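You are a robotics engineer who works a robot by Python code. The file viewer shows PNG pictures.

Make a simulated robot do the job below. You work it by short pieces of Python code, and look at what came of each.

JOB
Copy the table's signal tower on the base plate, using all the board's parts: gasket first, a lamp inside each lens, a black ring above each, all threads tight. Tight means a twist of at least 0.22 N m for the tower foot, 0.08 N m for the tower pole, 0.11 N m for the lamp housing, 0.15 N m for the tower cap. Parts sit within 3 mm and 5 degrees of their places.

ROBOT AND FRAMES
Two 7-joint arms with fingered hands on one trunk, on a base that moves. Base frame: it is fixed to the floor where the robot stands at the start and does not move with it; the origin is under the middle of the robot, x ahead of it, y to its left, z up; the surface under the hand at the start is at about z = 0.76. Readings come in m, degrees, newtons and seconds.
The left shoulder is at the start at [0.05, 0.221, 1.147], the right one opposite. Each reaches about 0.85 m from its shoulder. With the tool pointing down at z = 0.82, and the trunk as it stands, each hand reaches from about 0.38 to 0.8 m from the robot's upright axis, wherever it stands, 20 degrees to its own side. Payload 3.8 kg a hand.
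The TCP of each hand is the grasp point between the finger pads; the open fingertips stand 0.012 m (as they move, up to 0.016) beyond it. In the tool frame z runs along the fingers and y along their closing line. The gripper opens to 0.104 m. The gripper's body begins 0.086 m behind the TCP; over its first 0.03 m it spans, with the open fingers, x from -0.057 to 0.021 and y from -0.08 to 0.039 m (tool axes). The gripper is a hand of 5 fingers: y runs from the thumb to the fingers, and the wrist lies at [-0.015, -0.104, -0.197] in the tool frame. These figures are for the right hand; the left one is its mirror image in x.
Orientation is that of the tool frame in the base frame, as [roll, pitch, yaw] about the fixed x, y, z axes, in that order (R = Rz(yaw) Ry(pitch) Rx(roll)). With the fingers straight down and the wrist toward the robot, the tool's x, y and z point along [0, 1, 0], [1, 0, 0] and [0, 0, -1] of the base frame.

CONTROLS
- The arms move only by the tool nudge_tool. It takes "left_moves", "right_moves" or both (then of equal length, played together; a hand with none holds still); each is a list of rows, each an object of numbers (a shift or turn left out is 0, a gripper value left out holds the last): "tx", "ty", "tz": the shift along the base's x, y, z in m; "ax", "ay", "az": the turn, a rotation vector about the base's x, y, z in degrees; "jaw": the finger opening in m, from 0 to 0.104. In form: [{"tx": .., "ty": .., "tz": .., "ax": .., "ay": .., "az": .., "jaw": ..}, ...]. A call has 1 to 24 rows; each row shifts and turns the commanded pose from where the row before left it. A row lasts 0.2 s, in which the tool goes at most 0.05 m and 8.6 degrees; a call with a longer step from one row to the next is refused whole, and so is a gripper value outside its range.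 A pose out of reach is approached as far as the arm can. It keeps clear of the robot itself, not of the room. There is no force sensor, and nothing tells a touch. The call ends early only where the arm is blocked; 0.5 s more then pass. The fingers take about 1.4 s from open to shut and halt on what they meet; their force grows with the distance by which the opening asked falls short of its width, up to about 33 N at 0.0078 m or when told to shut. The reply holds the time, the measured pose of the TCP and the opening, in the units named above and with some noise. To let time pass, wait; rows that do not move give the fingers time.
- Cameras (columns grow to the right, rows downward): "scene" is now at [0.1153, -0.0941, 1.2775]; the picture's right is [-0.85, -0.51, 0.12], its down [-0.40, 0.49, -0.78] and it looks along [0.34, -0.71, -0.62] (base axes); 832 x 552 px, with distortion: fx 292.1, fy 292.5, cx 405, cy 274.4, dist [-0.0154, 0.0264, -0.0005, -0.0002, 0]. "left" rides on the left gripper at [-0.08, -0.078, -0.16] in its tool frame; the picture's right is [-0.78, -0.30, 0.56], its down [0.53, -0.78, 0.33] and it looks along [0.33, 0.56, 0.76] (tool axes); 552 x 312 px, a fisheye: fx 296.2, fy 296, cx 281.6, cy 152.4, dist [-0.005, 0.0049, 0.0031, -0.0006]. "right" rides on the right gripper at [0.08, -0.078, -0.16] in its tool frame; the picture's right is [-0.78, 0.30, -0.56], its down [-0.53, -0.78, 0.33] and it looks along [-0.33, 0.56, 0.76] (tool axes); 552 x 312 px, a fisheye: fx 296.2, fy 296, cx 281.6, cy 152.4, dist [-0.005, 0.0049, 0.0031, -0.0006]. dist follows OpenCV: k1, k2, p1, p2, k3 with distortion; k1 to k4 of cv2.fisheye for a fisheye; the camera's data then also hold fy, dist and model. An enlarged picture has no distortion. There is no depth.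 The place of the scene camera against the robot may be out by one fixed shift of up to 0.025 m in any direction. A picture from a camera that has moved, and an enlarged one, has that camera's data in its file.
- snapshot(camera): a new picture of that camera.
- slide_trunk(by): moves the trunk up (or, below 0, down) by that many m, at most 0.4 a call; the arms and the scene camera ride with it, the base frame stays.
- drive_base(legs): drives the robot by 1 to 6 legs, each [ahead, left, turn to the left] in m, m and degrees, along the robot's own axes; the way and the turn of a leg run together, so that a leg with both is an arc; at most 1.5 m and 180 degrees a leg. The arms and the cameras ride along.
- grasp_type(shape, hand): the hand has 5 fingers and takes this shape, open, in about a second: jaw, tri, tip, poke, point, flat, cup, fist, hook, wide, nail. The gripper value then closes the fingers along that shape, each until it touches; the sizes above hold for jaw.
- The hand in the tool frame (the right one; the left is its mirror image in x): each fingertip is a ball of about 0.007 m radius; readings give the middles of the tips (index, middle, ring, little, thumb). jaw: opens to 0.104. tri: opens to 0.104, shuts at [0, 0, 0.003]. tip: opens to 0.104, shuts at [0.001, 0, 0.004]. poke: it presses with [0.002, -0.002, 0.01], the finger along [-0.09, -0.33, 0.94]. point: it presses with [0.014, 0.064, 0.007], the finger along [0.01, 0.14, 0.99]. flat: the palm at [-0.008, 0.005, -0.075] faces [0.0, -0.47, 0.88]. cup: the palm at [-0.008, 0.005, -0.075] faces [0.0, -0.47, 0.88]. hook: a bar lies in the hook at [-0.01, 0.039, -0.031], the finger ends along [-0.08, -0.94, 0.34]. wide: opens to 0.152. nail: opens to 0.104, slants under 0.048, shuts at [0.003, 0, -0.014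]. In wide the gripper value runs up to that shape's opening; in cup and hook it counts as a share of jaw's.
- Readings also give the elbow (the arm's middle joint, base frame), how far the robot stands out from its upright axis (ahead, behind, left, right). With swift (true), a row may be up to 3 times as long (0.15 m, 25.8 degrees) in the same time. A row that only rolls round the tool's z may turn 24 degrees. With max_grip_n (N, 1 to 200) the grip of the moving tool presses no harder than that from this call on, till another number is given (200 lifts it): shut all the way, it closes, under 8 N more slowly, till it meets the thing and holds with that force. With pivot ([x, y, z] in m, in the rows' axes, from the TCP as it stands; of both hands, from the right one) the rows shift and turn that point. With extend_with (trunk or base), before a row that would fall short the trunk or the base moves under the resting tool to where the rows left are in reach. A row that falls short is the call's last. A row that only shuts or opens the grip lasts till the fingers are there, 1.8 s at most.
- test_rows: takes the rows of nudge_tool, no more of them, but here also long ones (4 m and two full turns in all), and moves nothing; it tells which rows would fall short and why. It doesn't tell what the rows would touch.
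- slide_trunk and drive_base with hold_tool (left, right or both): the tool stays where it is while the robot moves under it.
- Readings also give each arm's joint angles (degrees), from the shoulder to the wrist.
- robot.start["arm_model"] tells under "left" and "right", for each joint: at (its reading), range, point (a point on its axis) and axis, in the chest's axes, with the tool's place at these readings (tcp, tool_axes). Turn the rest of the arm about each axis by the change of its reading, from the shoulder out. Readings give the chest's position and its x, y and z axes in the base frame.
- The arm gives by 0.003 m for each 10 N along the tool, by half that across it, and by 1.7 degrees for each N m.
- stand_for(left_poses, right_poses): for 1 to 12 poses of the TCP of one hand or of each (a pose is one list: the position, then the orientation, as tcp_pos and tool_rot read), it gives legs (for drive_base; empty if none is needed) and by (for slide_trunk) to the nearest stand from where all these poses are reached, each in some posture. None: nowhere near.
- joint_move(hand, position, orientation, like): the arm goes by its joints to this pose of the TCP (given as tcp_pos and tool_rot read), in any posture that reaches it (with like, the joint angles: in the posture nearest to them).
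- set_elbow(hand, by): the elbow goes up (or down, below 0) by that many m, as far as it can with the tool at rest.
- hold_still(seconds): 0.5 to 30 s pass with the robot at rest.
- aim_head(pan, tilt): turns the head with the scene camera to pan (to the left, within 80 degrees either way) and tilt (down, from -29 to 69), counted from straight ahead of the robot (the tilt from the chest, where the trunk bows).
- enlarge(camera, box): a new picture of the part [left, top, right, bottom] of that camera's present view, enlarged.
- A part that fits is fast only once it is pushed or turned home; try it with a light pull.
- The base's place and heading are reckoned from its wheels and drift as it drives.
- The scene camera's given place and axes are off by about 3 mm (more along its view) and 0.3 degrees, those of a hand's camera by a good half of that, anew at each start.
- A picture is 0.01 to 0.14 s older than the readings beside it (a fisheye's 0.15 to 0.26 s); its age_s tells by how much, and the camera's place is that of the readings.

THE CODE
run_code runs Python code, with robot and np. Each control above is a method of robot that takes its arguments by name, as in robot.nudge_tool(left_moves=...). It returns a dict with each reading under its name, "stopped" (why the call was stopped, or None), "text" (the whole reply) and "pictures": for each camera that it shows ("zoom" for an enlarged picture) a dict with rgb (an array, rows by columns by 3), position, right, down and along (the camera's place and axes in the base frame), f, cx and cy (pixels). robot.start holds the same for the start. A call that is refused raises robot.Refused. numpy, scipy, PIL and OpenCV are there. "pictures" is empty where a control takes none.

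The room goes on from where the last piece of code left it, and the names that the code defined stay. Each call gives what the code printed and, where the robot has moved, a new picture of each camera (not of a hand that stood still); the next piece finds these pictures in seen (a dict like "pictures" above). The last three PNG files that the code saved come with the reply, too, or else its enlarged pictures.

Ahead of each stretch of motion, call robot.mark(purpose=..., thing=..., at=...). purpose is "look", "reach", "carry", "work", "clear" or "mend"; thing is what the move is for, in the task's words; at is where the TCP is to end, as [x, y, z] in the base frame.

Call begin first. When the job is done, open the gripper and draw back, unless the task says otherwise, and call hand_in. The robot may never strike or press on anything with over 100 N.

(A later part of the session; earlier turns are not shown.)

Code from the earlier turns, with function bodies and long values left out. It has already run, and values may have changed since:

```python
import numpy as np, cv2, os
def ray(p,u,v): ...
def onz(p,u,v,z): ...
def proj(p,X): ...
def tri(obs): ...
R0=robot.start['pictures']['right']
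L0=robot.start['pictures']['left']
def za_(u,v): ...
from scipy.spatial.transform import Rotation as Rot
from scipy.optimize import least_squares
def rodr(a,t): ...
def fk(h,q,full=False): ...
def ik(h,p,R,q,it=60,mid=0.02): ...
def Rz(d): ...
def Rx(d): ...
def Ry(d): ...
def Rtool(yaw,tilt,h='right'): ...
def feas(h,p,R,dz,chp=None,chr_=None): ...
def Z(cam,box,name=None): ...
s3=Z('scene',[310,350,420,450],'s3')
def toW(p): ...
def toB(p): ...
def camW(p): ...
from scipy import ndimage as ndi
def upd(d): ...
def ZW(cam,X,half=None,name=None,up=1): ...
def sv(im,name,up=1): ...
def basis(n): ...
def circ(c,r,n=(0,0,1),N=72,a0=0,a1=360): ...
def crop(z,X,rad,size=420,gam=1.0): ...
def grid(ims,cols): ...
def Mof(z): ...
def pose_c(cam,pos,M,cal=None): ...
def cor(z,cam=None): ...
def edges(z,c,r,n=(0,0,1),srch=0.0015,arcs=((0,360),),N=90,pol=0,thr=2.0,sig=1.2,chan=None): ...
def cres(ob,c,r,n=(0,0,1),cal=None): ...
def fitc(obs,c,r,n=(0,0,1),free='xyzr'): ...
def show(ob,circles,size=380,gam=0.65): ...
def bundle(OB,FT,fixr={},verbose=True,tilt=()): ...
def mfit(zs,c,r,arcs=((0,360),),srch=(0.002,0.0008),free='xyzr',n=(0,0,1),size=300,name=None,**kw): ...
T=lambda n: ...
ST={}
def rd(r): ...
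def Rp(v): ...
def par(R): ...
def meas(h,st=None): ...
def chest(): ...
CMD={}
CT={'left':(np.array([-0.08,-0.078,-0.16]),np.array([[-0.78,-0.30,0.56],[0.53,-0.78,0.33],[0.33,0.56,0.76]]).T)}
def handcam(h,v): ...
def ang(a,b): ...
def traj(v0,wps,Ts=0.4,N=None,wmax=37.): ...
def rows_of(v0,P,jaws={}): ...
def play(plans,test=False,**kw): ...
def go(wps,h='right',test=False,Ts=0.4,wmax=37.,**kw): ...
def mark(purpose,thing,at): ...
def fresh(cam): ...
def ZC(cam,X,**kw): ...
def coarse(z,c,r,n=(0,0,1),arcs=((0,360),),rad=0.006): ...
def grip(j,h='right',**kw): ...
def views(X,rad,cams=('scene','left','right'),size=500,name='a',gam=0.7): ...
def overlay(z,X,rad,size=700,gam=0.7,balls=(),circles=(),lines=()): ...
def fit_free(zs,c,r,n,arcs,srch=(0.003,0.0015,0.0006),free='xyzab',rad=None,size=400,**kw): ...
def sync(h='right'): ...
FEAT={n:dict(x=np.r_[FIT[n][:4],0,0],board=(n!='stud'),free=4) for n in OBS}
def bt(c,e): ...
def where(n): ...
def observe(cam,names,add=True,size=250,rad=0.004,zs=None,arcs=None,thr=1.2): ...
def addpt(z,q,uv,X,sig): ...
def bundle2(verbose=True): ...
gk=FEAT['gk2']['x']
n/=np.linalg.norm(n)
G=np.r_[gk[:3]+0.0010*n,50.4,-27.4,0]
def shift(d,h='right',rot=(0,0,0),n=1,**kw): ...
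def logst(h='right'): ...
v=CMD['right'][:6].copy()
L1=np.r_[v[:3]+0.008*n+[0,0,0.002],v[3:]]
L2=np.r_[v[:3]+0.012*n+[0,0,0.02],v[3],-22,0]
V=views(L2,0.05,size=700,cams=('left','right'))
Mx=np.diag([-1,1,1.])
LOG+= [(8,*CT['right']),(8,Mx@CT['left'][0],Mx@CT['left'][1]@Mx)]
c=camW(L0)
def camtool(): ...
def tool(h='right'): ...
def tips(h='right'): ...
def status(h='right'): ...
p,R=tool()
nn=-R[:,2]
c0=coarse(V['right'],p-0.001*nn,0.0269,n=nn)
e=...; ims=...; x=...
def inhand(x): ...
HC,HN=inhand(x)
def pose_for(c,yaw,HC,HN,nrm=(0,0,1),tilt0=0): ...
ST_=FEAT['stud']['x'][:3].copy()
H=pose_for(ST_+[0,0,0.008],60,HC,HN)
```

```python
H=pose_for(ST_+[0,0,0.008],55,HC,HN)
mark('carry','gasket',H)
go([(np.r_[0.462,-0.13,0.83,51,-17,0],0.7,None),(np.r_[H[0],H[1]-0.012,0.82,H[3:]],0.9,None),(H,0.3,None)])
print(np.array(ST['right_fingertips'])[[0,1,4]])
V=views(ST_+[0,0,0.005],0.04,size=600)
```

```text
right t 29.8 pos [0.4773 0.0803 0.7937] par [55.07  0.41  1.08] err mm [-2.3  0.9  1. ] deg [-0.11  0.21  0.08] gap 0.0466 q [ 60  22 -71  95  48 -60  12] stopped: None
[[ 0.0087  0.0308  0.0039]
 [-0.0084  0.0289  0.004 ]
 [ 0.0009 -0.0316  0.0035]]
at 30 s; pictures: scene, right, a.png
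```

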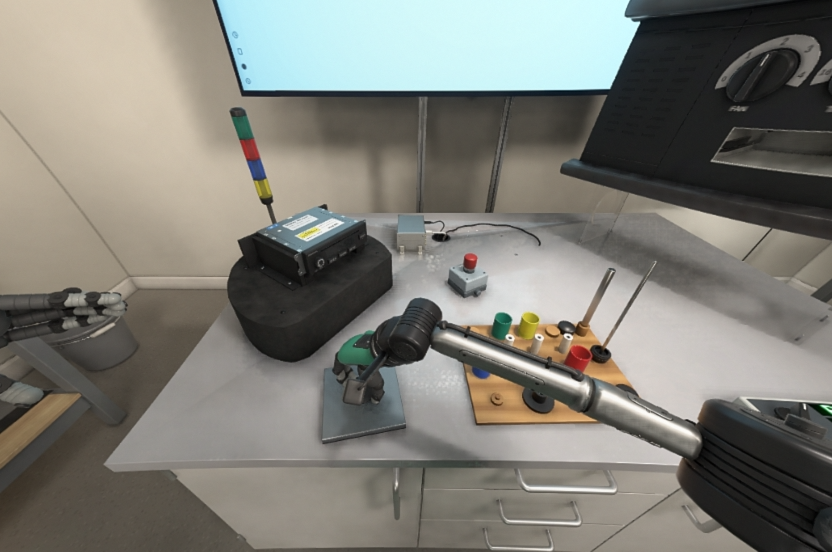

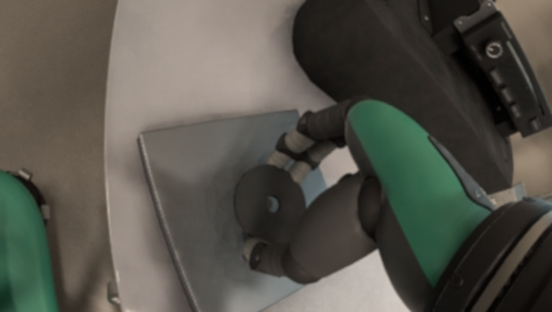

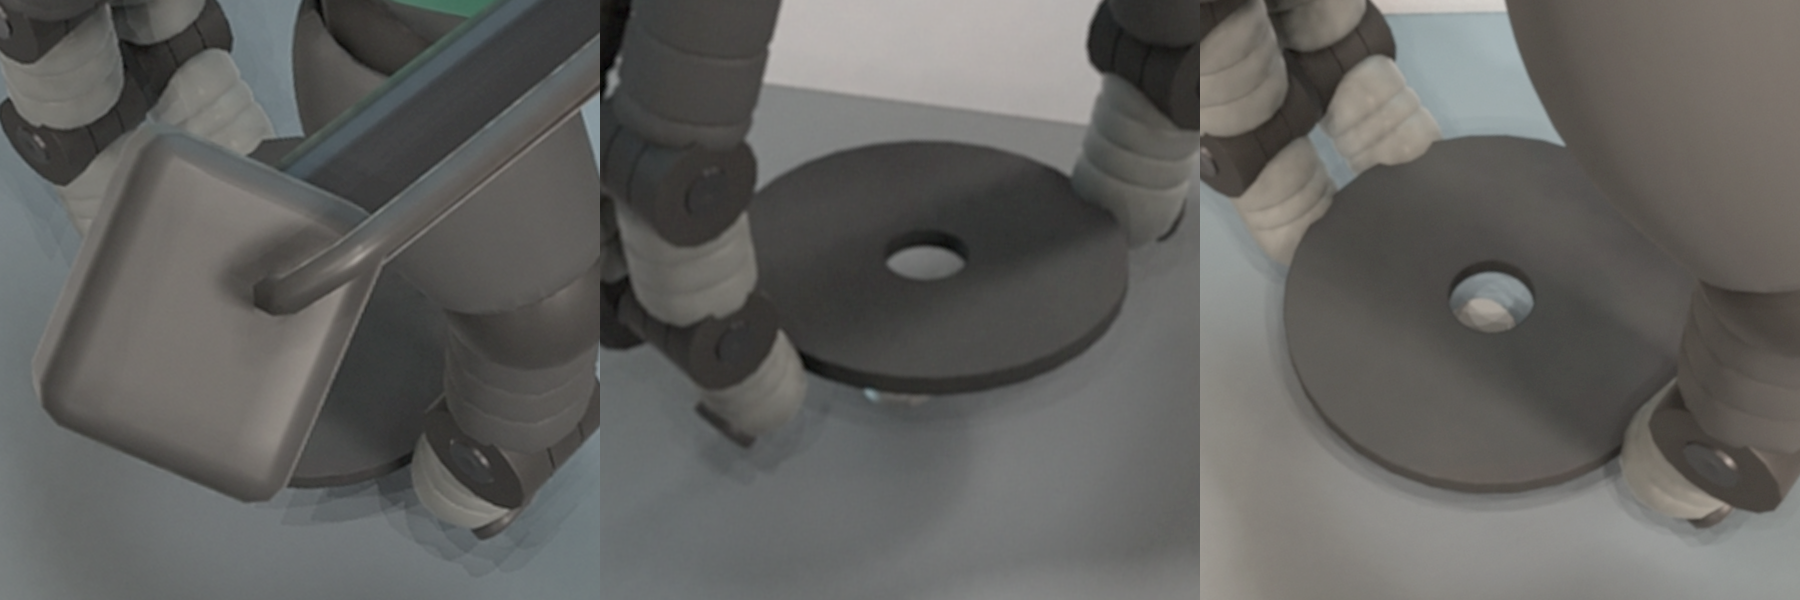

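```python
def samples(model,c,n,o,step=0.0012):
    """points and tangents of the model's visible edges seen from o; model items: ('c',dz,r,arcs) or ('s',r,z0,z1)"""
    n=np.asarray(n,float); n=n/np.linalg.norm(n); w=o-c; a=w-n*(w@n); D=np.linalg.norm(a); a/=D; b=np.cross(n,a); P=[];Tg=[];I=[]
    for i,m in enumerate(model):
        if m[0]=='c':
            t=np.radians(np.concatenate([np.arange(u,v+.01,min(10,np.degrees(step/m[2]))) for u,v in m[3]]))
            p=c+m[1]*n+m[2]*(np.outer(np.cos(t),a)+np.outer(np.sin(t),b)); tg=np.outer(-np.sin(t),a)+np.outer(np.cos(t),b)
        else:
            zz=np.linspace(m[2],m[3],min(40,max(3,int(abs(m[3]-m[2])/step)))); t=np.arccos(m[1]/D); sides=m[4] if len(m)>4 else (1,-1)
            p=np.concatenate([c+np.outer(zz,n)+m[1]*(np.cos(t)*a+s*np.sin(t)*b) for s in sides]); tg=np.tile(n,(len(p),1))
        P.append(p);Tg.append(tg);I+=[i]*len(p)
    return np.concatenate(P),np.concatenate(Tg),np.array(I)
def medges(z,model,c,n,srch,thr=0.5,coarse_=0,px=0.00015):
    zc=cor(z); o=zc['position']; P,Tg,I=samples(model,c,n,o); mid=(P.max(0)+P.min(0))/2
    R_=np.linalg.norm(P-mid,axis=1).max()+0.004+coarse_; px=max(px,2*R_/1300)
    q=crop(zc,mid,R_,size=int(2*R_/px)); sig=max(1.2,0.8*np.linalg.norm(mid-o)/z['f']/px)
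    im=ndi.gaussian_filter(np.sqrt(q['rgb'].astype(np.float32)+4)*16,(sig,sig,0)); valid=ndi.minimum_filter(q['rgb'].max(2),9)>0
    uv=proj(q,P); tg=proj(q,P+Tg*1e-4)-uv; tg/=np.linalg.norm(tg,axis=1)[:,None]; nr=np.stack([tg[:,1],-tg[:,0]],1)
    if coarse_:
        gy,gx=np.gradient(im,axis=(0,1)); K=int(coarse_/px); S=np.zeros((2*K+1,2*K+1))
        for (u,v),(tx,ty) in zip(np.round(uv).astype(int),tg):
            sl=(slice(v-K,v+K+1),slice(u-K,u+K+1))
            g=np.linalg.norm(gx[sl]*ty-gy[sl]*tx,axis=2)-np.linalg.norm(gx[sl]*tx+gy[sl]*ty,axis=2); S+=np.sqrt(np.clip(g,0,None))*valid[sl]
        i,j=np.unravel_index(np.argmax(S),S.shape); uv=uv+[j-K,i-K]
    S=srch/px; s=np.arange(-S,S+.01,0.5); prof=0
    for k in (-3,0,3):
        pp=uv[:,None]+k*tg[:,None]+s[None,:,None]*nr[:,None]
        prof=prof+np.stack([ndi.map_coordinates(im[...,ch],[pp[...,1],pp[...,0]],order=1,mode='nearest') for ch in range(3)],2)/3
    G=np.linalg.norm(np.gradient(prof,0.5,axis=1),axis=2); out=[];J=[]
    for p,nn,m,ii in zip(uv,nr,G,I):
        i=int(np.argmax(m)); pi=np.round(p).astype(int)
        if i in (0,len(s)-1) or m[i]<thr or not valid[pi[1],pi[0]]: continue
        w=np.clip(m[max(0,i-4):i+5]-0.7*m[i],0,None); out.append(p+(w@s[max(0,i-4):i+5])/w.sum()*nn); J.append(ii)
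    out=np.array(out).reshape(-1,2)
    d=((out[:,0]-q['cx'])/q['f'])[:,None]*q['right']+((out[:,1]-q['cy'])/q['f'])[:,None]*q['down']+q['along']; d/=np.linalg.norm(d,axis=1)[:,None]
    return dict(cam=z['cam'],pos=z['position'],M=Mof(z),rays=d@Mof(zc),q=q,uv=out,I=np.array(J,int),model=model)
def mres(ob,c,n,cal=None):
    n=np.asarray(n,float); n=n/np.linalg.norm(n); e=np.zeros(len(ob['I']))
    for i,m in enumerate(ob['model']):
        k=ob['I']==i
        if not k.any(): continue
        if m[0]=='c': e[k]=cres(dict(ob,rays=ob['rays'][k]),c+m[1]*n,m[2],n,cal=cal)
        else:
            p,M=pose_c(ob['cam'],ob['pos'],ob['M'],cal); w=np.cross(ob['rays'][k]@M.T,n); w/=np.linalg.norm(w,axis=1)[:,None]; e[k]=np.abs(w@(c-p))-m[1]
    return e
def fitobj(zs,model,c,n=(0,0,1),free='xyzab',srch=(0.001,0.0006,0.0004),co=0.004,thr=0.5,size=450,name='a',pri=None):
    zs=list(zs.values()) if isinstance(zs,dict) else zs; ms=model if isinstance(model,tuple) else (model,)*len(zs)
    x=np.r_[c,n[0]/n[2],n[1]/n[2]]; x00=x.copy(); idx=['xyzab'.index(k) for k in free]; sc=np.array([1e-3]*3+[.03,.03])
    pri=np.array([.01,.01,.01,.3,.3]) if pri is None else np.array(pri)
    for it,s_ in enumerate(srch):
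        obs=[medges(z,m,x[:3],np.r_[x[3:],1],s_,thr,coarse_=co if it==0 else 0) for z,m in zip(zs,ms)]
        def f(v):
            y=x.copy(); y[idx]=v; return np.r_[np.concatenate([mres(o,y[:3],np.r_[y[3:],1]) for o in obs])*1e3,0.15*(y-x00)/pri]
        s=least_squares(f,x[idx],loss='soft_l1',f_scale=0.3,x_scale=sc[idx]); s=least_squares(f,s.x,loss='cauchy',f_scale=0.2,x_scale=sc[idx]); x[idx]=s.x
    nn=np.r_[x[3:],1]; nn/=np.linalg.norm(nn); ims=[]
    for o,m in zip(obs,ms):
        q=o['q']; k=size/q['rgb'].shape[0]; im=cv2.resize((255*(q['rgb']/255.)**0.6).astype(np.uint8),(size,size),interpolation=cv2.INTER_AREA)
        for p in proj(q,samples(m,x[:3],nn,q['position'],0.0006)[0]): cv2.circle(im,tuple(np.round((p+.5)*k*16-8).astype(int)),10,(0,255,0),-1,cv2.LINE_AA,4)
        for p in o['uv']: cv2.circle(im,tuple(np.round((p+.5)*k*16-8).astype(int)),16,(255,0,0),-1,cv2.LINE_AA,4)
        ims.append(im)
    if name: sv(grid(ims,len(ims)),name)
    print('fit',x[:3].round(4),'lean deg',np.degrees(np.arctan(x[3:])).round(2),'res',[(o['cam'],len(o['I']),round(float(np.median(np.abs(mres(o,x[:3],nn))))*1e3,2)) for o in obs if len(o['I'])])
    return dict(c=x[:3].copy(),n=nn,obs=obs,ims=ims)
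FAR=((95,265),); NEAR=((-85,85),); ALL=((0,359),)
MG=[('c',0,0.0269,FAR),('c',-0.0025,0.0269,NEAR),('c',0,0.0056,NEAR),('c',-0.0025,0.0056,((125,235),))]
p,R=tool()
f=fitobj([V['left'],V['right']],MG,p+R@HC,R@HN); print('off',(f['c']-ST_)*1e3)
print(R.T@(f['c']-p),R.T@f['n'])
```

```text
fit [0.4753 0.081  0.7976] lean deg [1.86 0.08] res [('left', 75, 0.08), ('right', 112, 0.09)]
off [-4.8919 -0.1448 13.4524]
[ 0.0021 -0.0007 -0.0039] [-0.0187  0.0008 -0.9998]
at 30 s; pictures: a.png
```

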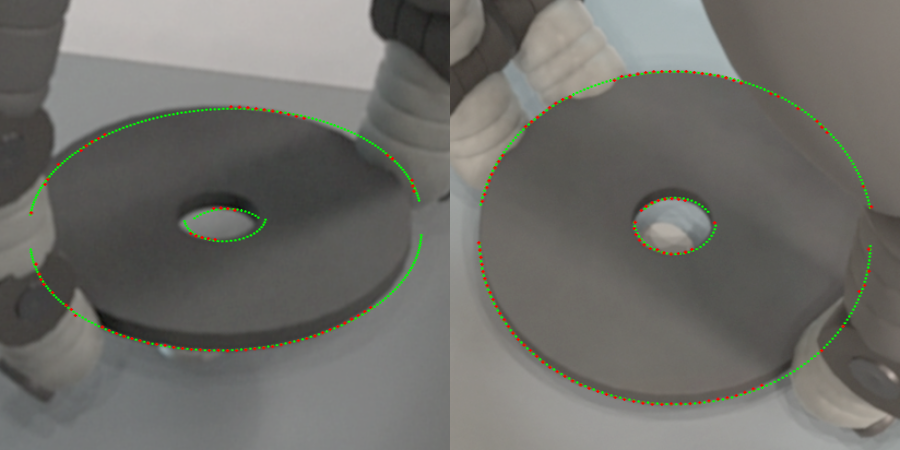

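```python
f1=fitobj([V['right']],MG,f['c'],f['n'],name=None); print(R.T@(f1['c']-p),R.T@f1['n'])
f2=fitobj([V['left']],MG,f['c'],f['n'],name=None); print(R.T@(f2['c']-p),R.T@f2['n'])
sv(grid(f1['ims']+f2['ims'],2),'a')
s3w=camW(s3); s3w['cam']='scene'
PC=[onz(cor(s3w),u,v,0.774) for u,v in [(192,102),(570,45),(638,406),(179,496)]]; print(np.array(PC),[np.linalg.norm(PC[i]-PC[i-1]) for i in range(4)],np.mean(PC,0))
ims=[]
for c in ('scene','left','right'):
    for P_ in PC:
        try: ims.append(overlay(ZC(c,P_),P_,0.012,330,lines=[np.array(PC+PC[:1])[[0,1]],np.array(PC)[[1,2]],np.array(PC)[[2,3]],np.array(PC)[[3,0]]]))
        except Exception as ex: ims.append(np.zeros((330,330,3),np.uint8))
sv(grid(ims,4),'b')
```

```text
fit [0.4774 0.0818 0.7941] lean deg [-0.26 -0.03] res [('right', 128, 0.06)]
[ 0.0009  0.0013 -0.0004] [ 0.0105 -0.022  -0.9997]
fit [0.478  0.0771 0.7944] lean deg [-0.68  0.12] res [('left', 140, 0.05)]
[-0.0024 -0.0022 -0.0007] [ 0.0182 -0.024  -0.9995]
[[0.5353 0.1617 0.774 ]
 [0.5599 0.0251 0.774 ]
 [0.4244 0.0001 0.774 ]
 [0.3985 0.1352 0.774 ]] [np.float64(0.1393417788657999), np.float64(0.13875501407564117), np.float64(0.13786473302693972), np.float64(0.13754997375308886)] [0.4795 0.0805 0.774 ]
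at 30 s; pictures: a.png, b.png
```

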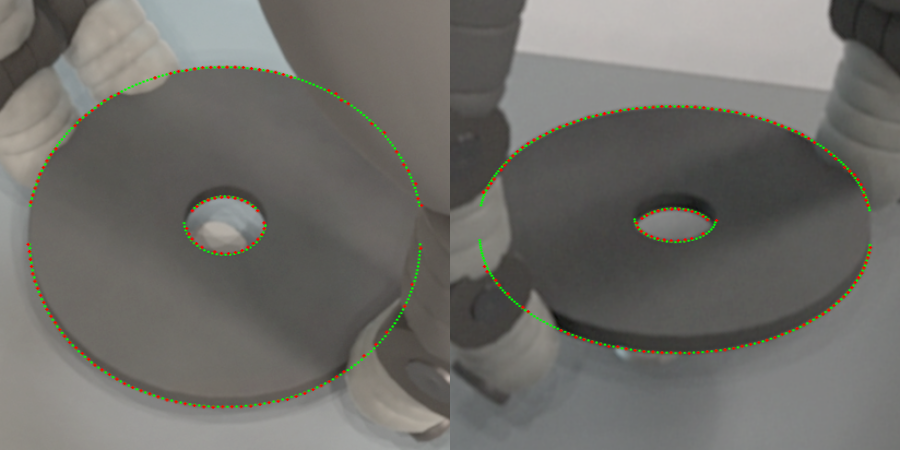

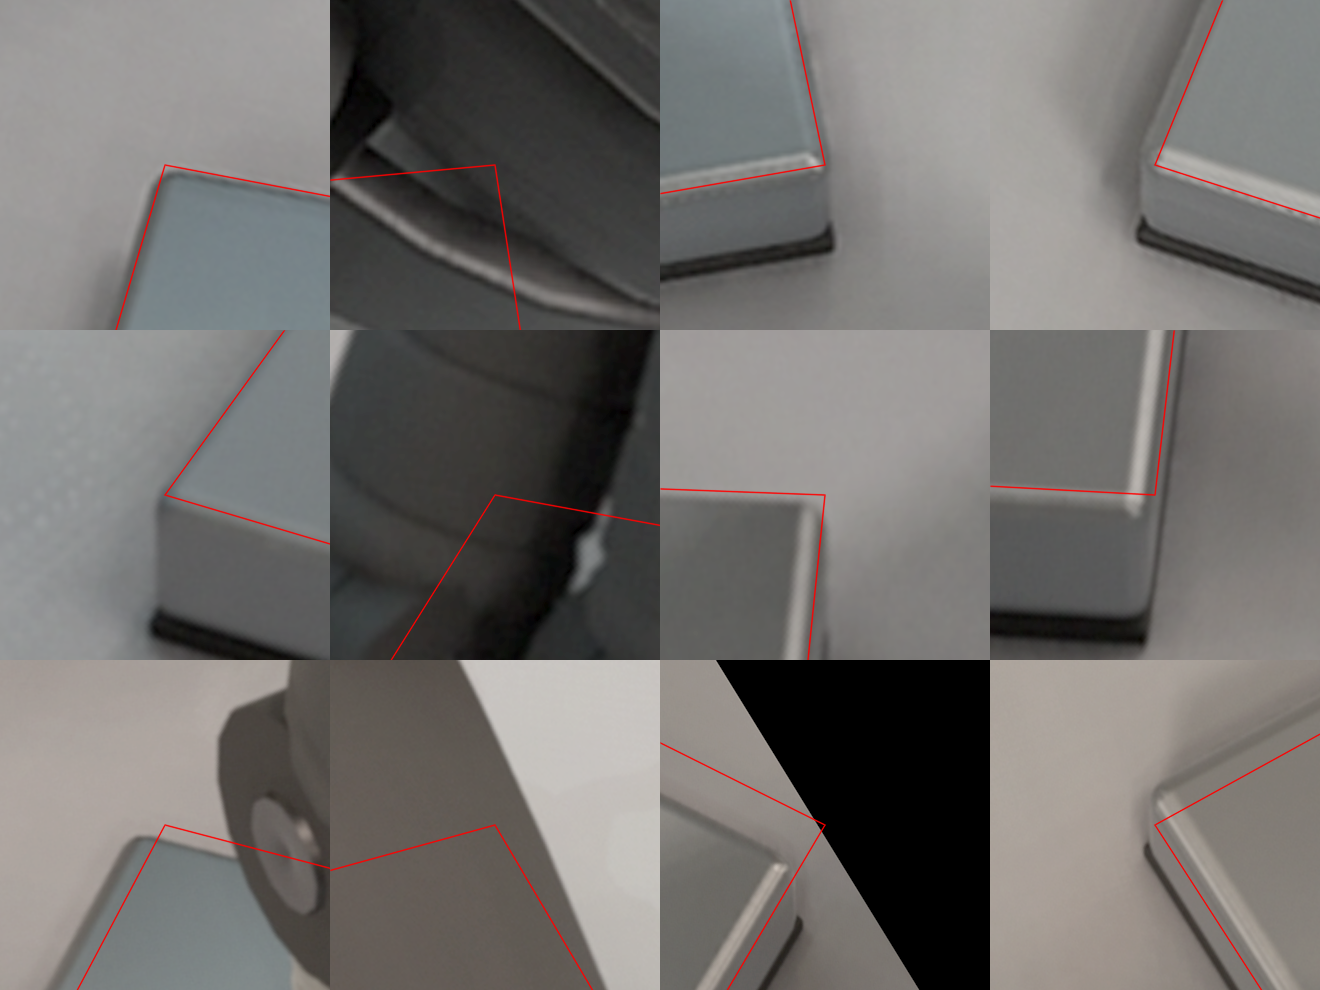

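```python
def ledges(z,segs,srch,thr=0.5,step=0.004,px=0.00025):
    zc=cor(z); o=zc['position']; P=[];Tg=[];I=[]
    for i,(a,b) in enumerate(segs):
        L=np.linalg.norm(b-a); s=np.linspace(0.004,L-0.004,int(L/step))/L; P.append(a+np.outer(s,b-a)); Tg.append(np.tile((b-a)/L,(len(s),1))); I+=[i]*len(s)
    P=np.concatenate(P);Tg=np.concatenate(Tg);I=np.array(I)
    im=ndi.gaussian_filter(np.sqrt(z['rgb'].astype(np.float32)+4)*16,(1,1,0)); Hh,Ww=im.shape[:2]
    uv=proj(zc,P); tg=proj(zc,P+Tg*1e-4)-uv; tg/=np.linalg.norm(tg,axis=1)[:,None]; nr=np.stack([tg[:,1],-tg[:,0]],1)
    out=[];J=[]
    for p,nn,tt,ii,X in zip(uv,nr,tg,I,P):
        if not(8<p[0]<Ww-8 and 8<p[1]<Hh-8): continue
        S=max(1.5,srch*z['f']/((X-o)@zc['along'])); s=np.arange(-S,S+.01,0.25); prof=0
        for k in (-3,-1.5,0,1.5,3):
            pp=p+k*tt+s[:,None]*nn; prof=prof+np.stack([ndi.map_coordinates(im[...,ch],[pp[:,1],pp[:,0]],order=1,mode='nearest') for ch in range(3)],1)/5
        m=np.linalg.norm(np.gradient(prof,0.25,axis=0),axis=1); i=int(np.argmax(m))
        if i in (0,len(s)-1) or m[i]<thr: continue
        w=np.clip(m[max(0,i-6):i+7]-0.7*m[i],0,None); out.append(p+(w@s[max(0,i-6):i+7])/w.sum()*nn); J.append(ii)
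    out=np.array(out).reshape(-1,2); d=np.c_[(out[:,0]-z['cx'])/z['f'],(out[:,1]-z['cy'])/z['f'],np.ones(len(out))]; d/=np.linalg.norm(d,axis=1)[:,None]
    return dict(cam=z['cam'],pos=z['position'],M=Mof(z),rays=d,uv=out,I=np.array(J,int),z=z)
def lres(ob,segs,pose=None):
    p,M=pose if pose is not None else pose_c(ob['cam'],ob['pos'],ob['M']); A=np.array([s[0] for s in segs])[ob['I']]; B=np.array([s[1] for s in segs])[ob['I']]
    w=np.cross(ob['rays']@M.T,B-A); w/=np.linalg.norm(w,axis=1)[:,None]; return np.sum(w*(A-p),1)
def platesegs(x,o):
    c=x[:2]; segs=[]
    for k in range(4):
        a=np.radians(x[2]+90*k); nrm=np.array([np.cos(a),np.sin(a)]); tg=np.array([-nrm[1],nrm[0]])
        near=(o[:2]-c)@nrm>x[5]; hs=x[6] if near else x[5]; z=x[4] if near else x[3]
        segs.append((np.r_[c+hs*(nrm-tg),z],np.r_[c+hs*(nrm+tg),z]))
    return segs
PL=np.array([*ST_[:2],10.5,0.7735,0.760,0.0697,0.070])
zp={c:ZC(c,[*PL[:2],0.77],half=h_) for c,h_ in (('left',62),('right',125))}; zp['scene']=s3w
for s_ in (0.002,0.001,0.0006):
    obs=[ledges(zp[c],platesegs(PL,zp[c]['position']),s_) for c in ('scene','left')]
    x0=PL.copy(); pr=np.array([*ST_[:2],10.5,0.7737,0.7595,0.0697,0.070]); sgp=np.array([.001,.001,5,.001,.001,.0003,.0003])
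    PL=least_squares(lambda x:np.r_[np.concatenate([lres(o,platesegs(x,o['pos'])) for o in obs])*1e3,0.3*(x-pr)/sgp],x0,loss='cauchy',f_scale=0.2,x_scale=sgp).x
print(PL,ST_,[np.median(np.abs(lres(o,platesegs(PL,o['pos']))))*1e3 for o in obs])
def register(z,segf,srch=(0.004,0.0015,0.0007),st=0.003,sr=0.25,piv=None):
    """returns the picture's raw pose corrected so that it agrees with the known edges"""
    z0=z; p0,M0=z['position'],Mof(z); d=np.zeros(6); piv=p0 if piv is None else piv
    def mk(d):
        R_=Rot.from_rotvec(d[3:]).as_matrix(); return piv+R_@(p0-piv)+d[:3],R_@M0
    sg=np.r_[[st]*3,[np.radians(sr)]*3]; segs=segf(p0)
    for s_ in srch:
        p,M=mk(d); z=dict(z0,position=p,right=M[:,0],down=M[:,1],along=M[:,2]); ob=ledges(z,segs,s_)
        def f(d):
            p,M=mk(d); return np.r_[lres(ob,segs,pose_c(z0['cam'],p,M))*1e3,0.4*d/sg]
        d=least_squares(f,d,loss='soft_l1',f_scale=0.3,x_scale=sg).x; s=least_squares(f,d,loss='cauchy',f_scale=0.25,x_scale=sg); d=s.x
    p,M=mk(d); print('reg',z0['cam'],(d[:3]*1e3).round(2),np.degrees(d[3:]).round(3),'n',np.bincount(ob['I'],minlength=len(segs)),'res',np.median(np.abs(s.fun[:-6])).round(2))
    im=z0['rgb'].copy(); zc=cor(dict(z0,position=p,right=M[:,0],down=M[:,1],along=M[:,2]))
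    for a in segs: cv2.polylines(im,[np.round(proj(zc,np.array(a))*16).astype(np.int32)],False,(0,255,0),1,cv2.LINE_AA,4)
    for u in ob['uv']: cv2.circle(im,tuple(np.round(u*16).astype(int)),24,(255,0,0),-1,cv2.LINE_AA,4)
    return (lambda y:dict(y,position=p,right=M[:,0],down=M[:,1],along=M[:,2])),im
fr,im1=register(zp['right'],lambda o:platesegs(PL,o),piv=p); fl,im2=register(zp['left'],lambda o:platesegs(PL,o),srch=(0.0015,0.0007),st=0.0003,sr=0.06)
sv(grid([im1,im2],2),'b',1.4)
f=fitobj([fl(V['left']),fr(V['right'])],MG,f1['c'],f1['n']); print('off',(f['c']-ST_)*1e3)
f1=fitobj([fr(V['right'])],MG,f['c'],f['n'],name=None); print('off',(f1['c']-ST_)*1e3)
```

```text
[ 0.4805  0.0803 10.6241  0.7731  0.7602  0.0692  0.0703] [0.4802 0.0811 0.7841] [np.float64(0.031258927598587505), np.float64(0.08674785088092808)]
reg right [-0.49 -4.23  1.28] [0.129 1.316 0.251] n [11 30 35 24] res 0.1
reg left [-0.01 -0.13  0.02] [-0.025  0.112 -0.021] n [31 30  2 25] res 0.06
fit [0.477  0.0777 0.795 ] lean deg [-0.06  0.23] res [('left', 136, 0.09), ('right', 122, 0.12)]
off [-3.1832 -3.4241 10.807 ]
fit [0.4768 0.0776 0.7955] lean deg [ 1.13 -0.15] res [('right', 127, 0.05)]
off [-3.396  -3.5504 11.3162]
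at 30 s; pictures: b.png, a.png
```

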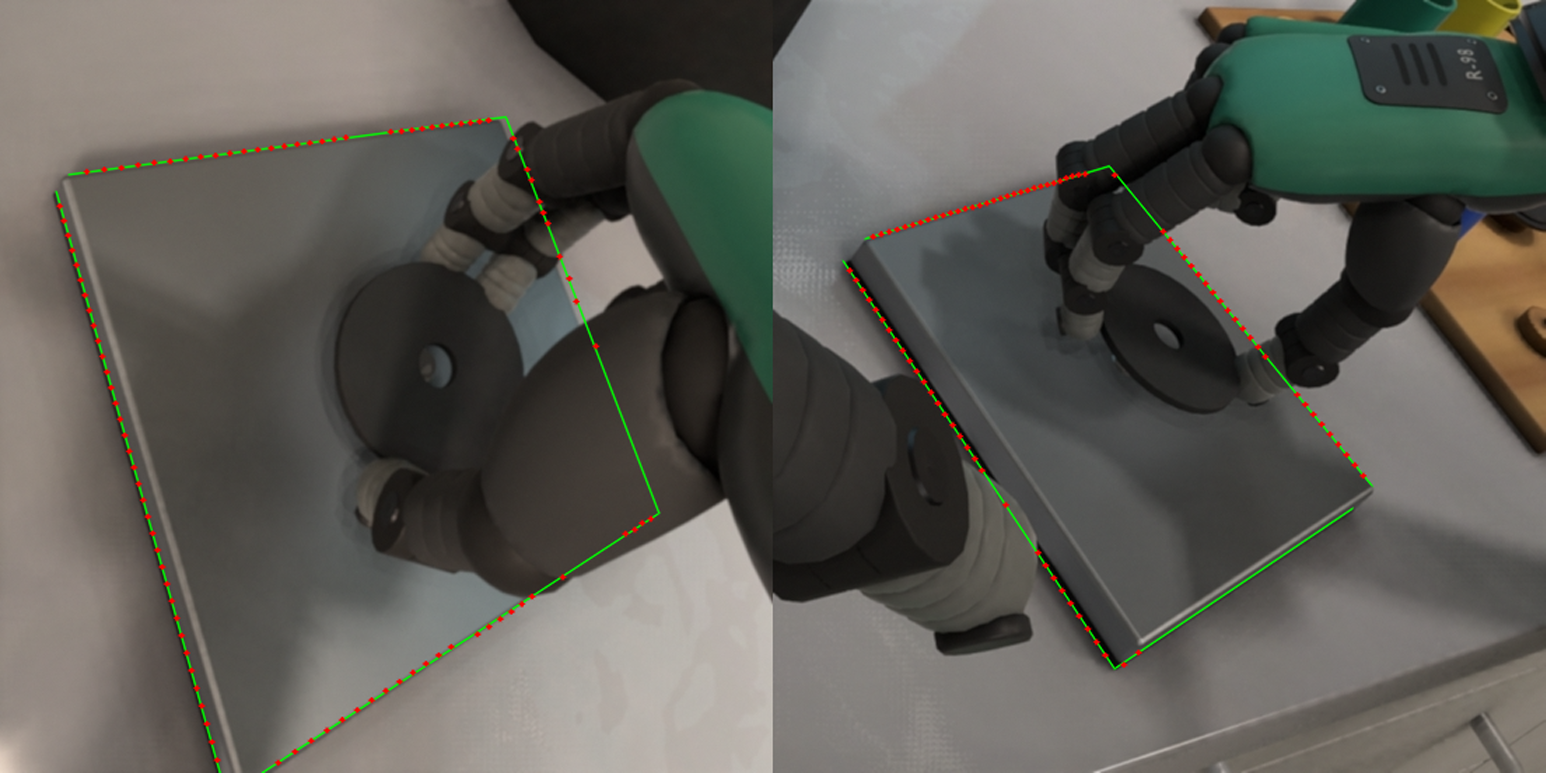

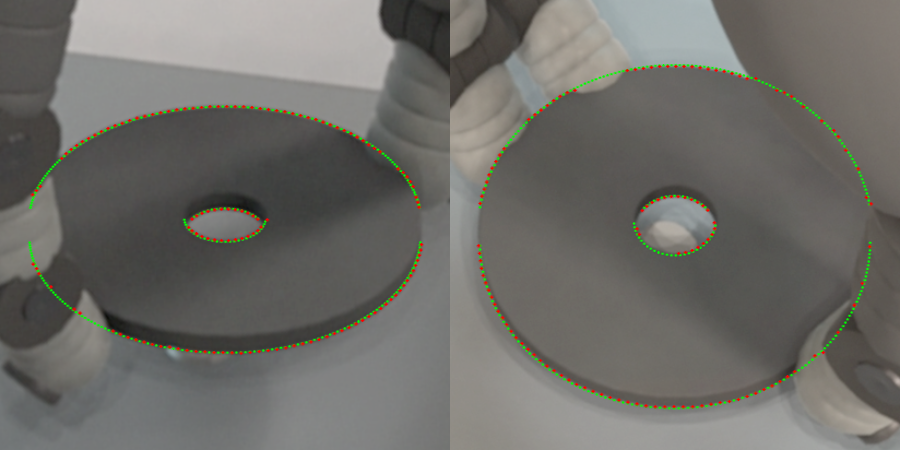

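```python
shift([0.0033,0.0031,-0.007],n=2)
V=views(ST_+[0,0,0.003],0.035,size=600,cams=('left','right'),name='c')
p,R=tool()
def regplate(cam,show=None):
    z=ZC(cam,[*PL[:2],0.77],half=125 if cam=='right' else 62)
    if cam=='right': f_,im=register(z,lambda o:platesegs(PL,o),piv=tool()[0],srch=(0.005,0.0015,0.0007))
    else: f_,im=register(z,lambda o:platesegs(PL,o),srch=(0.0015,0.0007),st=0.0003,sr=0.06)
    if show: sv(im,show)
    return f_
fr=regplate('right','b'); fl=regplate('left')
f=fitobj([fl(V['left']),fr(V['right'])],MG,f['c']+[0.0033,0.0031,-0.007],f['n']); print('off',(f['c']-ST_)*1e3)
```

```text
right t 30.6 pos [0.4818 0.0847 0.7872] par [55.11  0.55  0.95] err mm [-1.1  2.3  1.5] deg [0.08 0.24 0.11] gap 0.0424 q [ 60  21 -72  93  48 -59  12] stopped: None
reg right [-2.01 -3.65 -2.24] [ 0.108 -1.145 -0.47 ] n [17 31 30 19] res 0.1
reg left [-0.02 -0.1   0.01] [-0.03   0.097 -0.009] n [25 31  1 28] res 0.05
fit [0.4801 0.0834 0.7876] lean deg [ 0.12 -0.98] res [('left', 134, 0.07), ('right', 82, 0.18)]
off [-0.11    2.3399  3.4513]
at 31 s; pictures: scene, right, c.png, b.png, a.png
```

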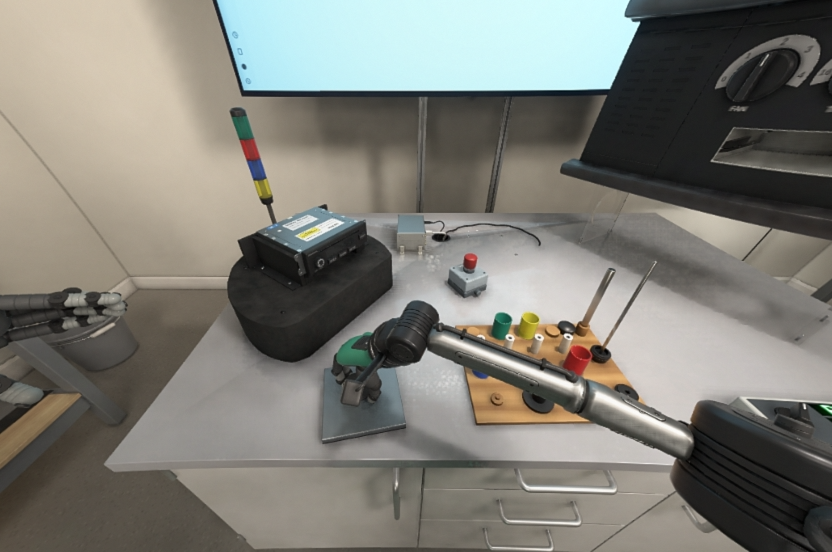

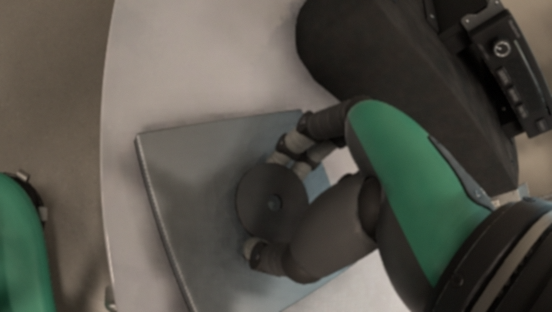

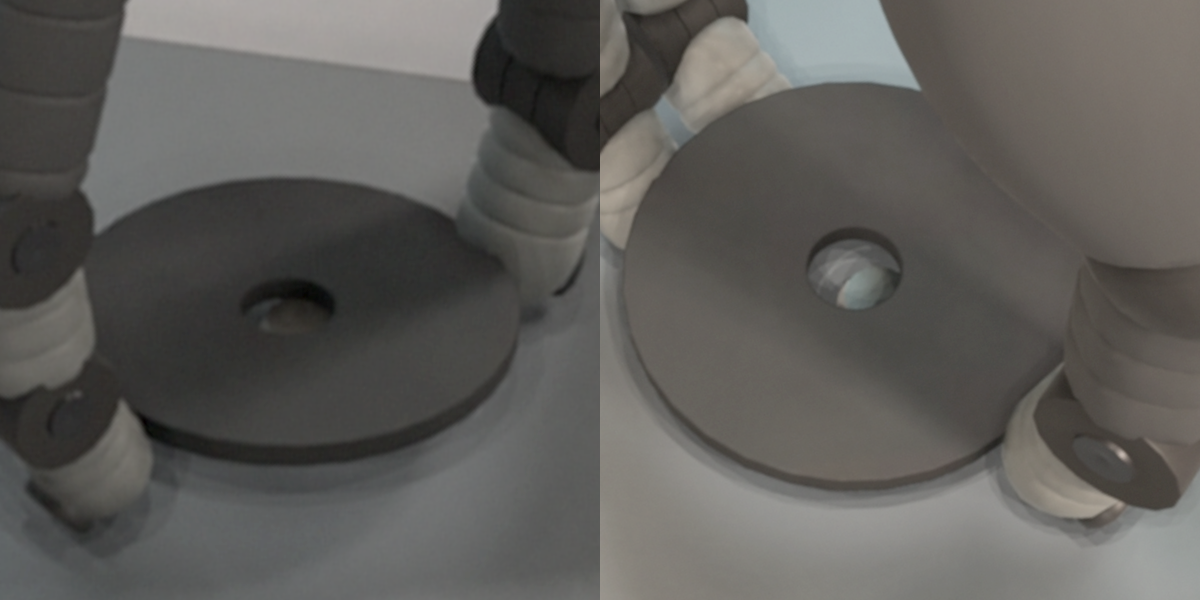

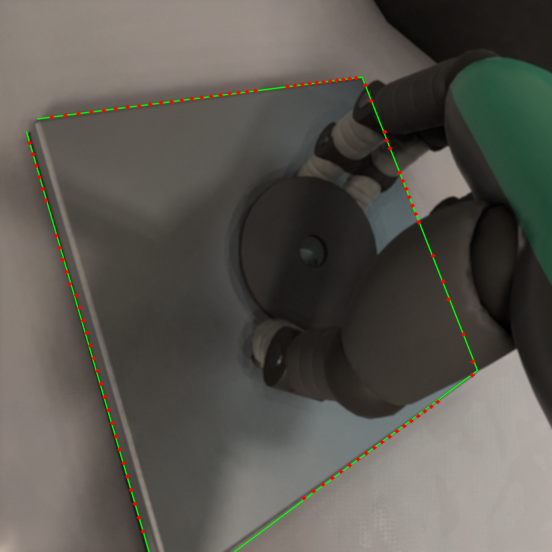

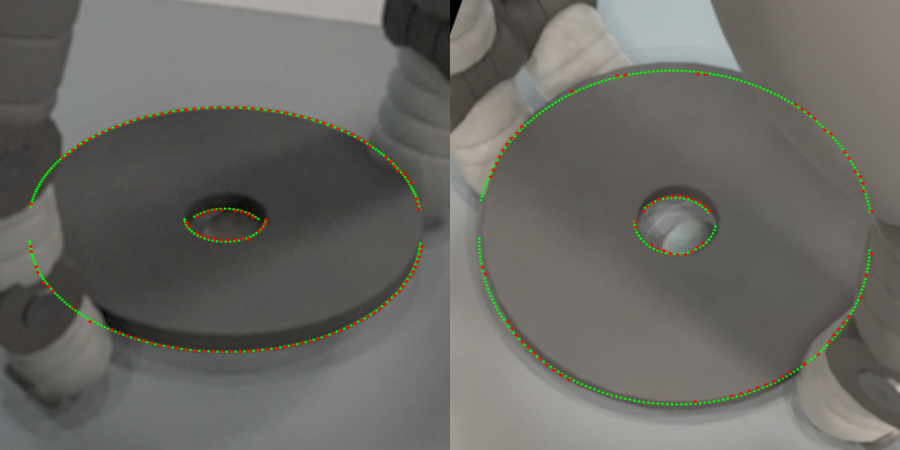

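```python
print(np.array(ST['right_fingertips'])[[0,1,4]]); print(tips()[[0,1,4]])
f1=fitobj([V['right']],MG,f['c']+[0.002,0.003,0.002],f['n'],name=None); print(R.T@(f1['c']-p),R.T@f1['n'])
MS=[('c',0,0.004,((100,260),))]
fs=fitobj([V['right']],MS,ST_+[0.001,0.003,0],free='xy',name=None,co=0.003,thr=0.3)
fs2=fitobj([V['left']],MS,ST_,free='xy',name=None,co=0.001,thr=0.2)
f2=fitobj([V['left']],MG,f['c'],f['n'],name=None)
sv(grid(f1['ims']+fs['ims']+f2['ims']+fs2['ims'],4),'a')
sv(grid([np.clip(crop(cor(V[c]),ST_+[0,0.002,0.002],0.012,700)['rgb']*2.2,0,255).astype(np.uint8) for c in ('left','right')],2),'b')
```

```text
[[ 0.0078  0.0298  0.004 ]
 [-0.0098  0.027   0.0029]
 [ 0.0007 -0.0283  0.0028]]
[[0.4924 0.1135 0.7828]
 [0.5053 0.1012 0.7837]
 [0.465  0.0618 0.7849]]
fit [0.4845 0.0872 0.7872] lean deg [-2.15 -3.07] res [('right', 125, 0.05)]
[-0.0007  0.0036 -0.0001] [ 0.0098 -0.0818 -0.9966]
fit [0.4834 0.0873 0.7841] lean deg [0. 0.] res [('right', 14, 0.12)]
fit [0.4819 0.0812 0.7841] lean deg [0. 0.] res [('left', 11, 0.09)]
fit [0.4802 0.0848 0.7885] lean deg [ 0.16 -1.13] res [('left', 135, 0.04)]
at 31 s; pictures: a.png, b.png
```

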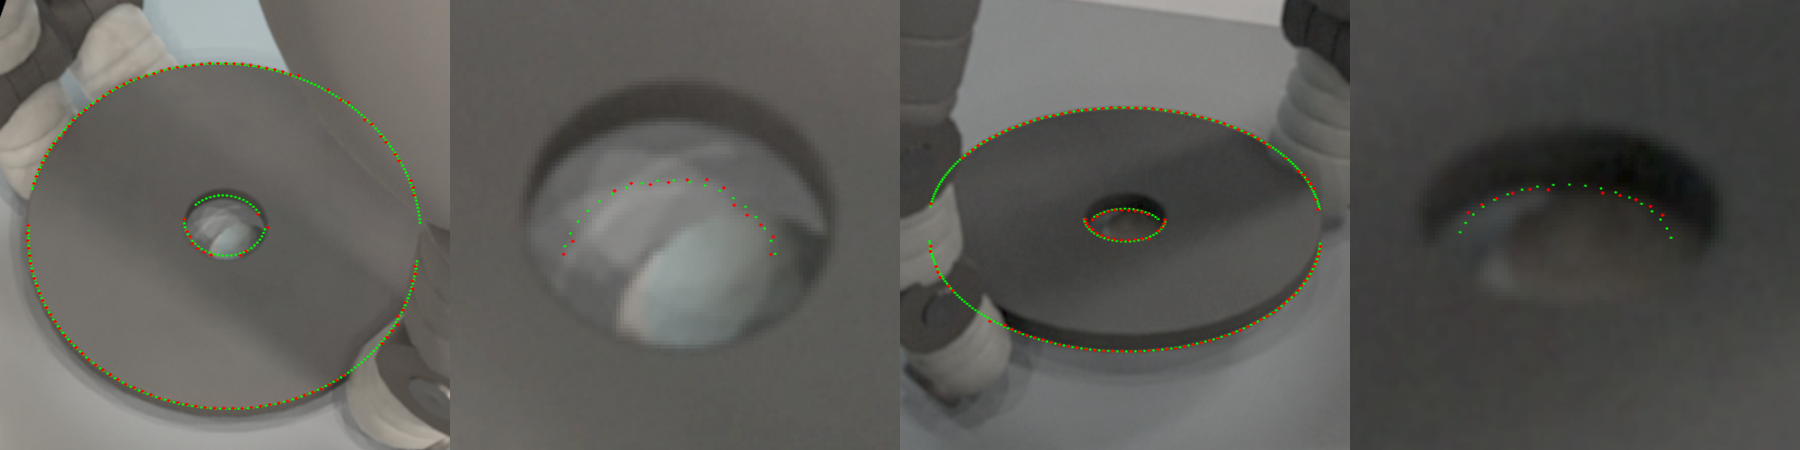

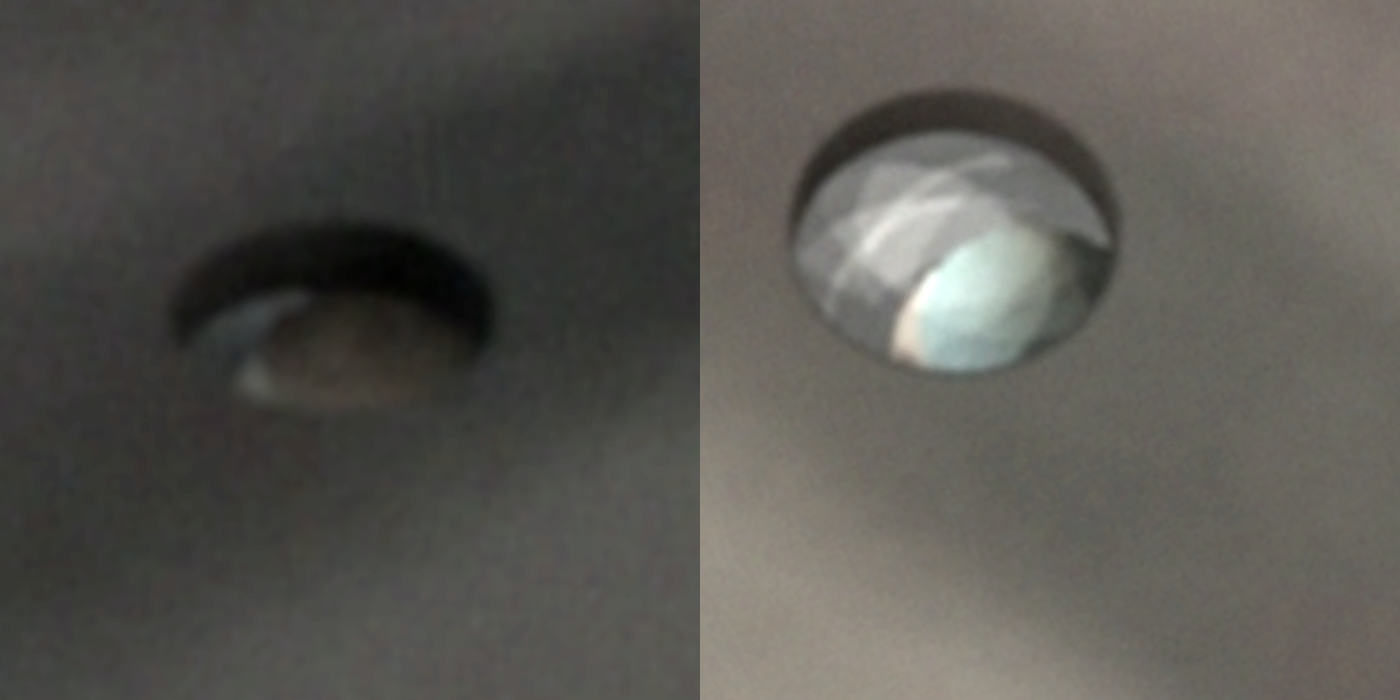

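```python
v=CMD['right'][:6].copy()
play({'right':(np.array([v+[-0.0005,-0.0025,0,0,0,0],v+[-0.0005,-0.0025,-0.0003,0,0,0],v+[-0.0005,-0.0025,-0.002,0,0,0]]),{})})
print(np.array(ST['right_fingertips'])[[0,1,4]])
V=views(ST_+[0,0,0.003],0.045,size=700,cams=('left','right'),name='a')
sv(grid([np.clip(crop(cor(V[c]),ST_+[0,0.002,0.001],0.012,700)['rgb']*2.2,0,255).astype(np.uint8) for c in ('left','right')],2),'b')
```

```text
right t 31.5 pos [0.4807 0.0812 0.7859] par [54.97  0.41  0.73] err mm [-1.7  1.2  2.2] deg [ 0.19  0.   -0.03] gap 0.0344 q [ 60  21 -71  94  48 -58  12] stopped: None
[[ 0.0092  0.0264  0.0042]
 [-0.0089  0.0218  0.0028]
 [ 0.0007 -0.0255  0.0031]]
at 32 s; pictures: scene, right, a.png, b.png
```

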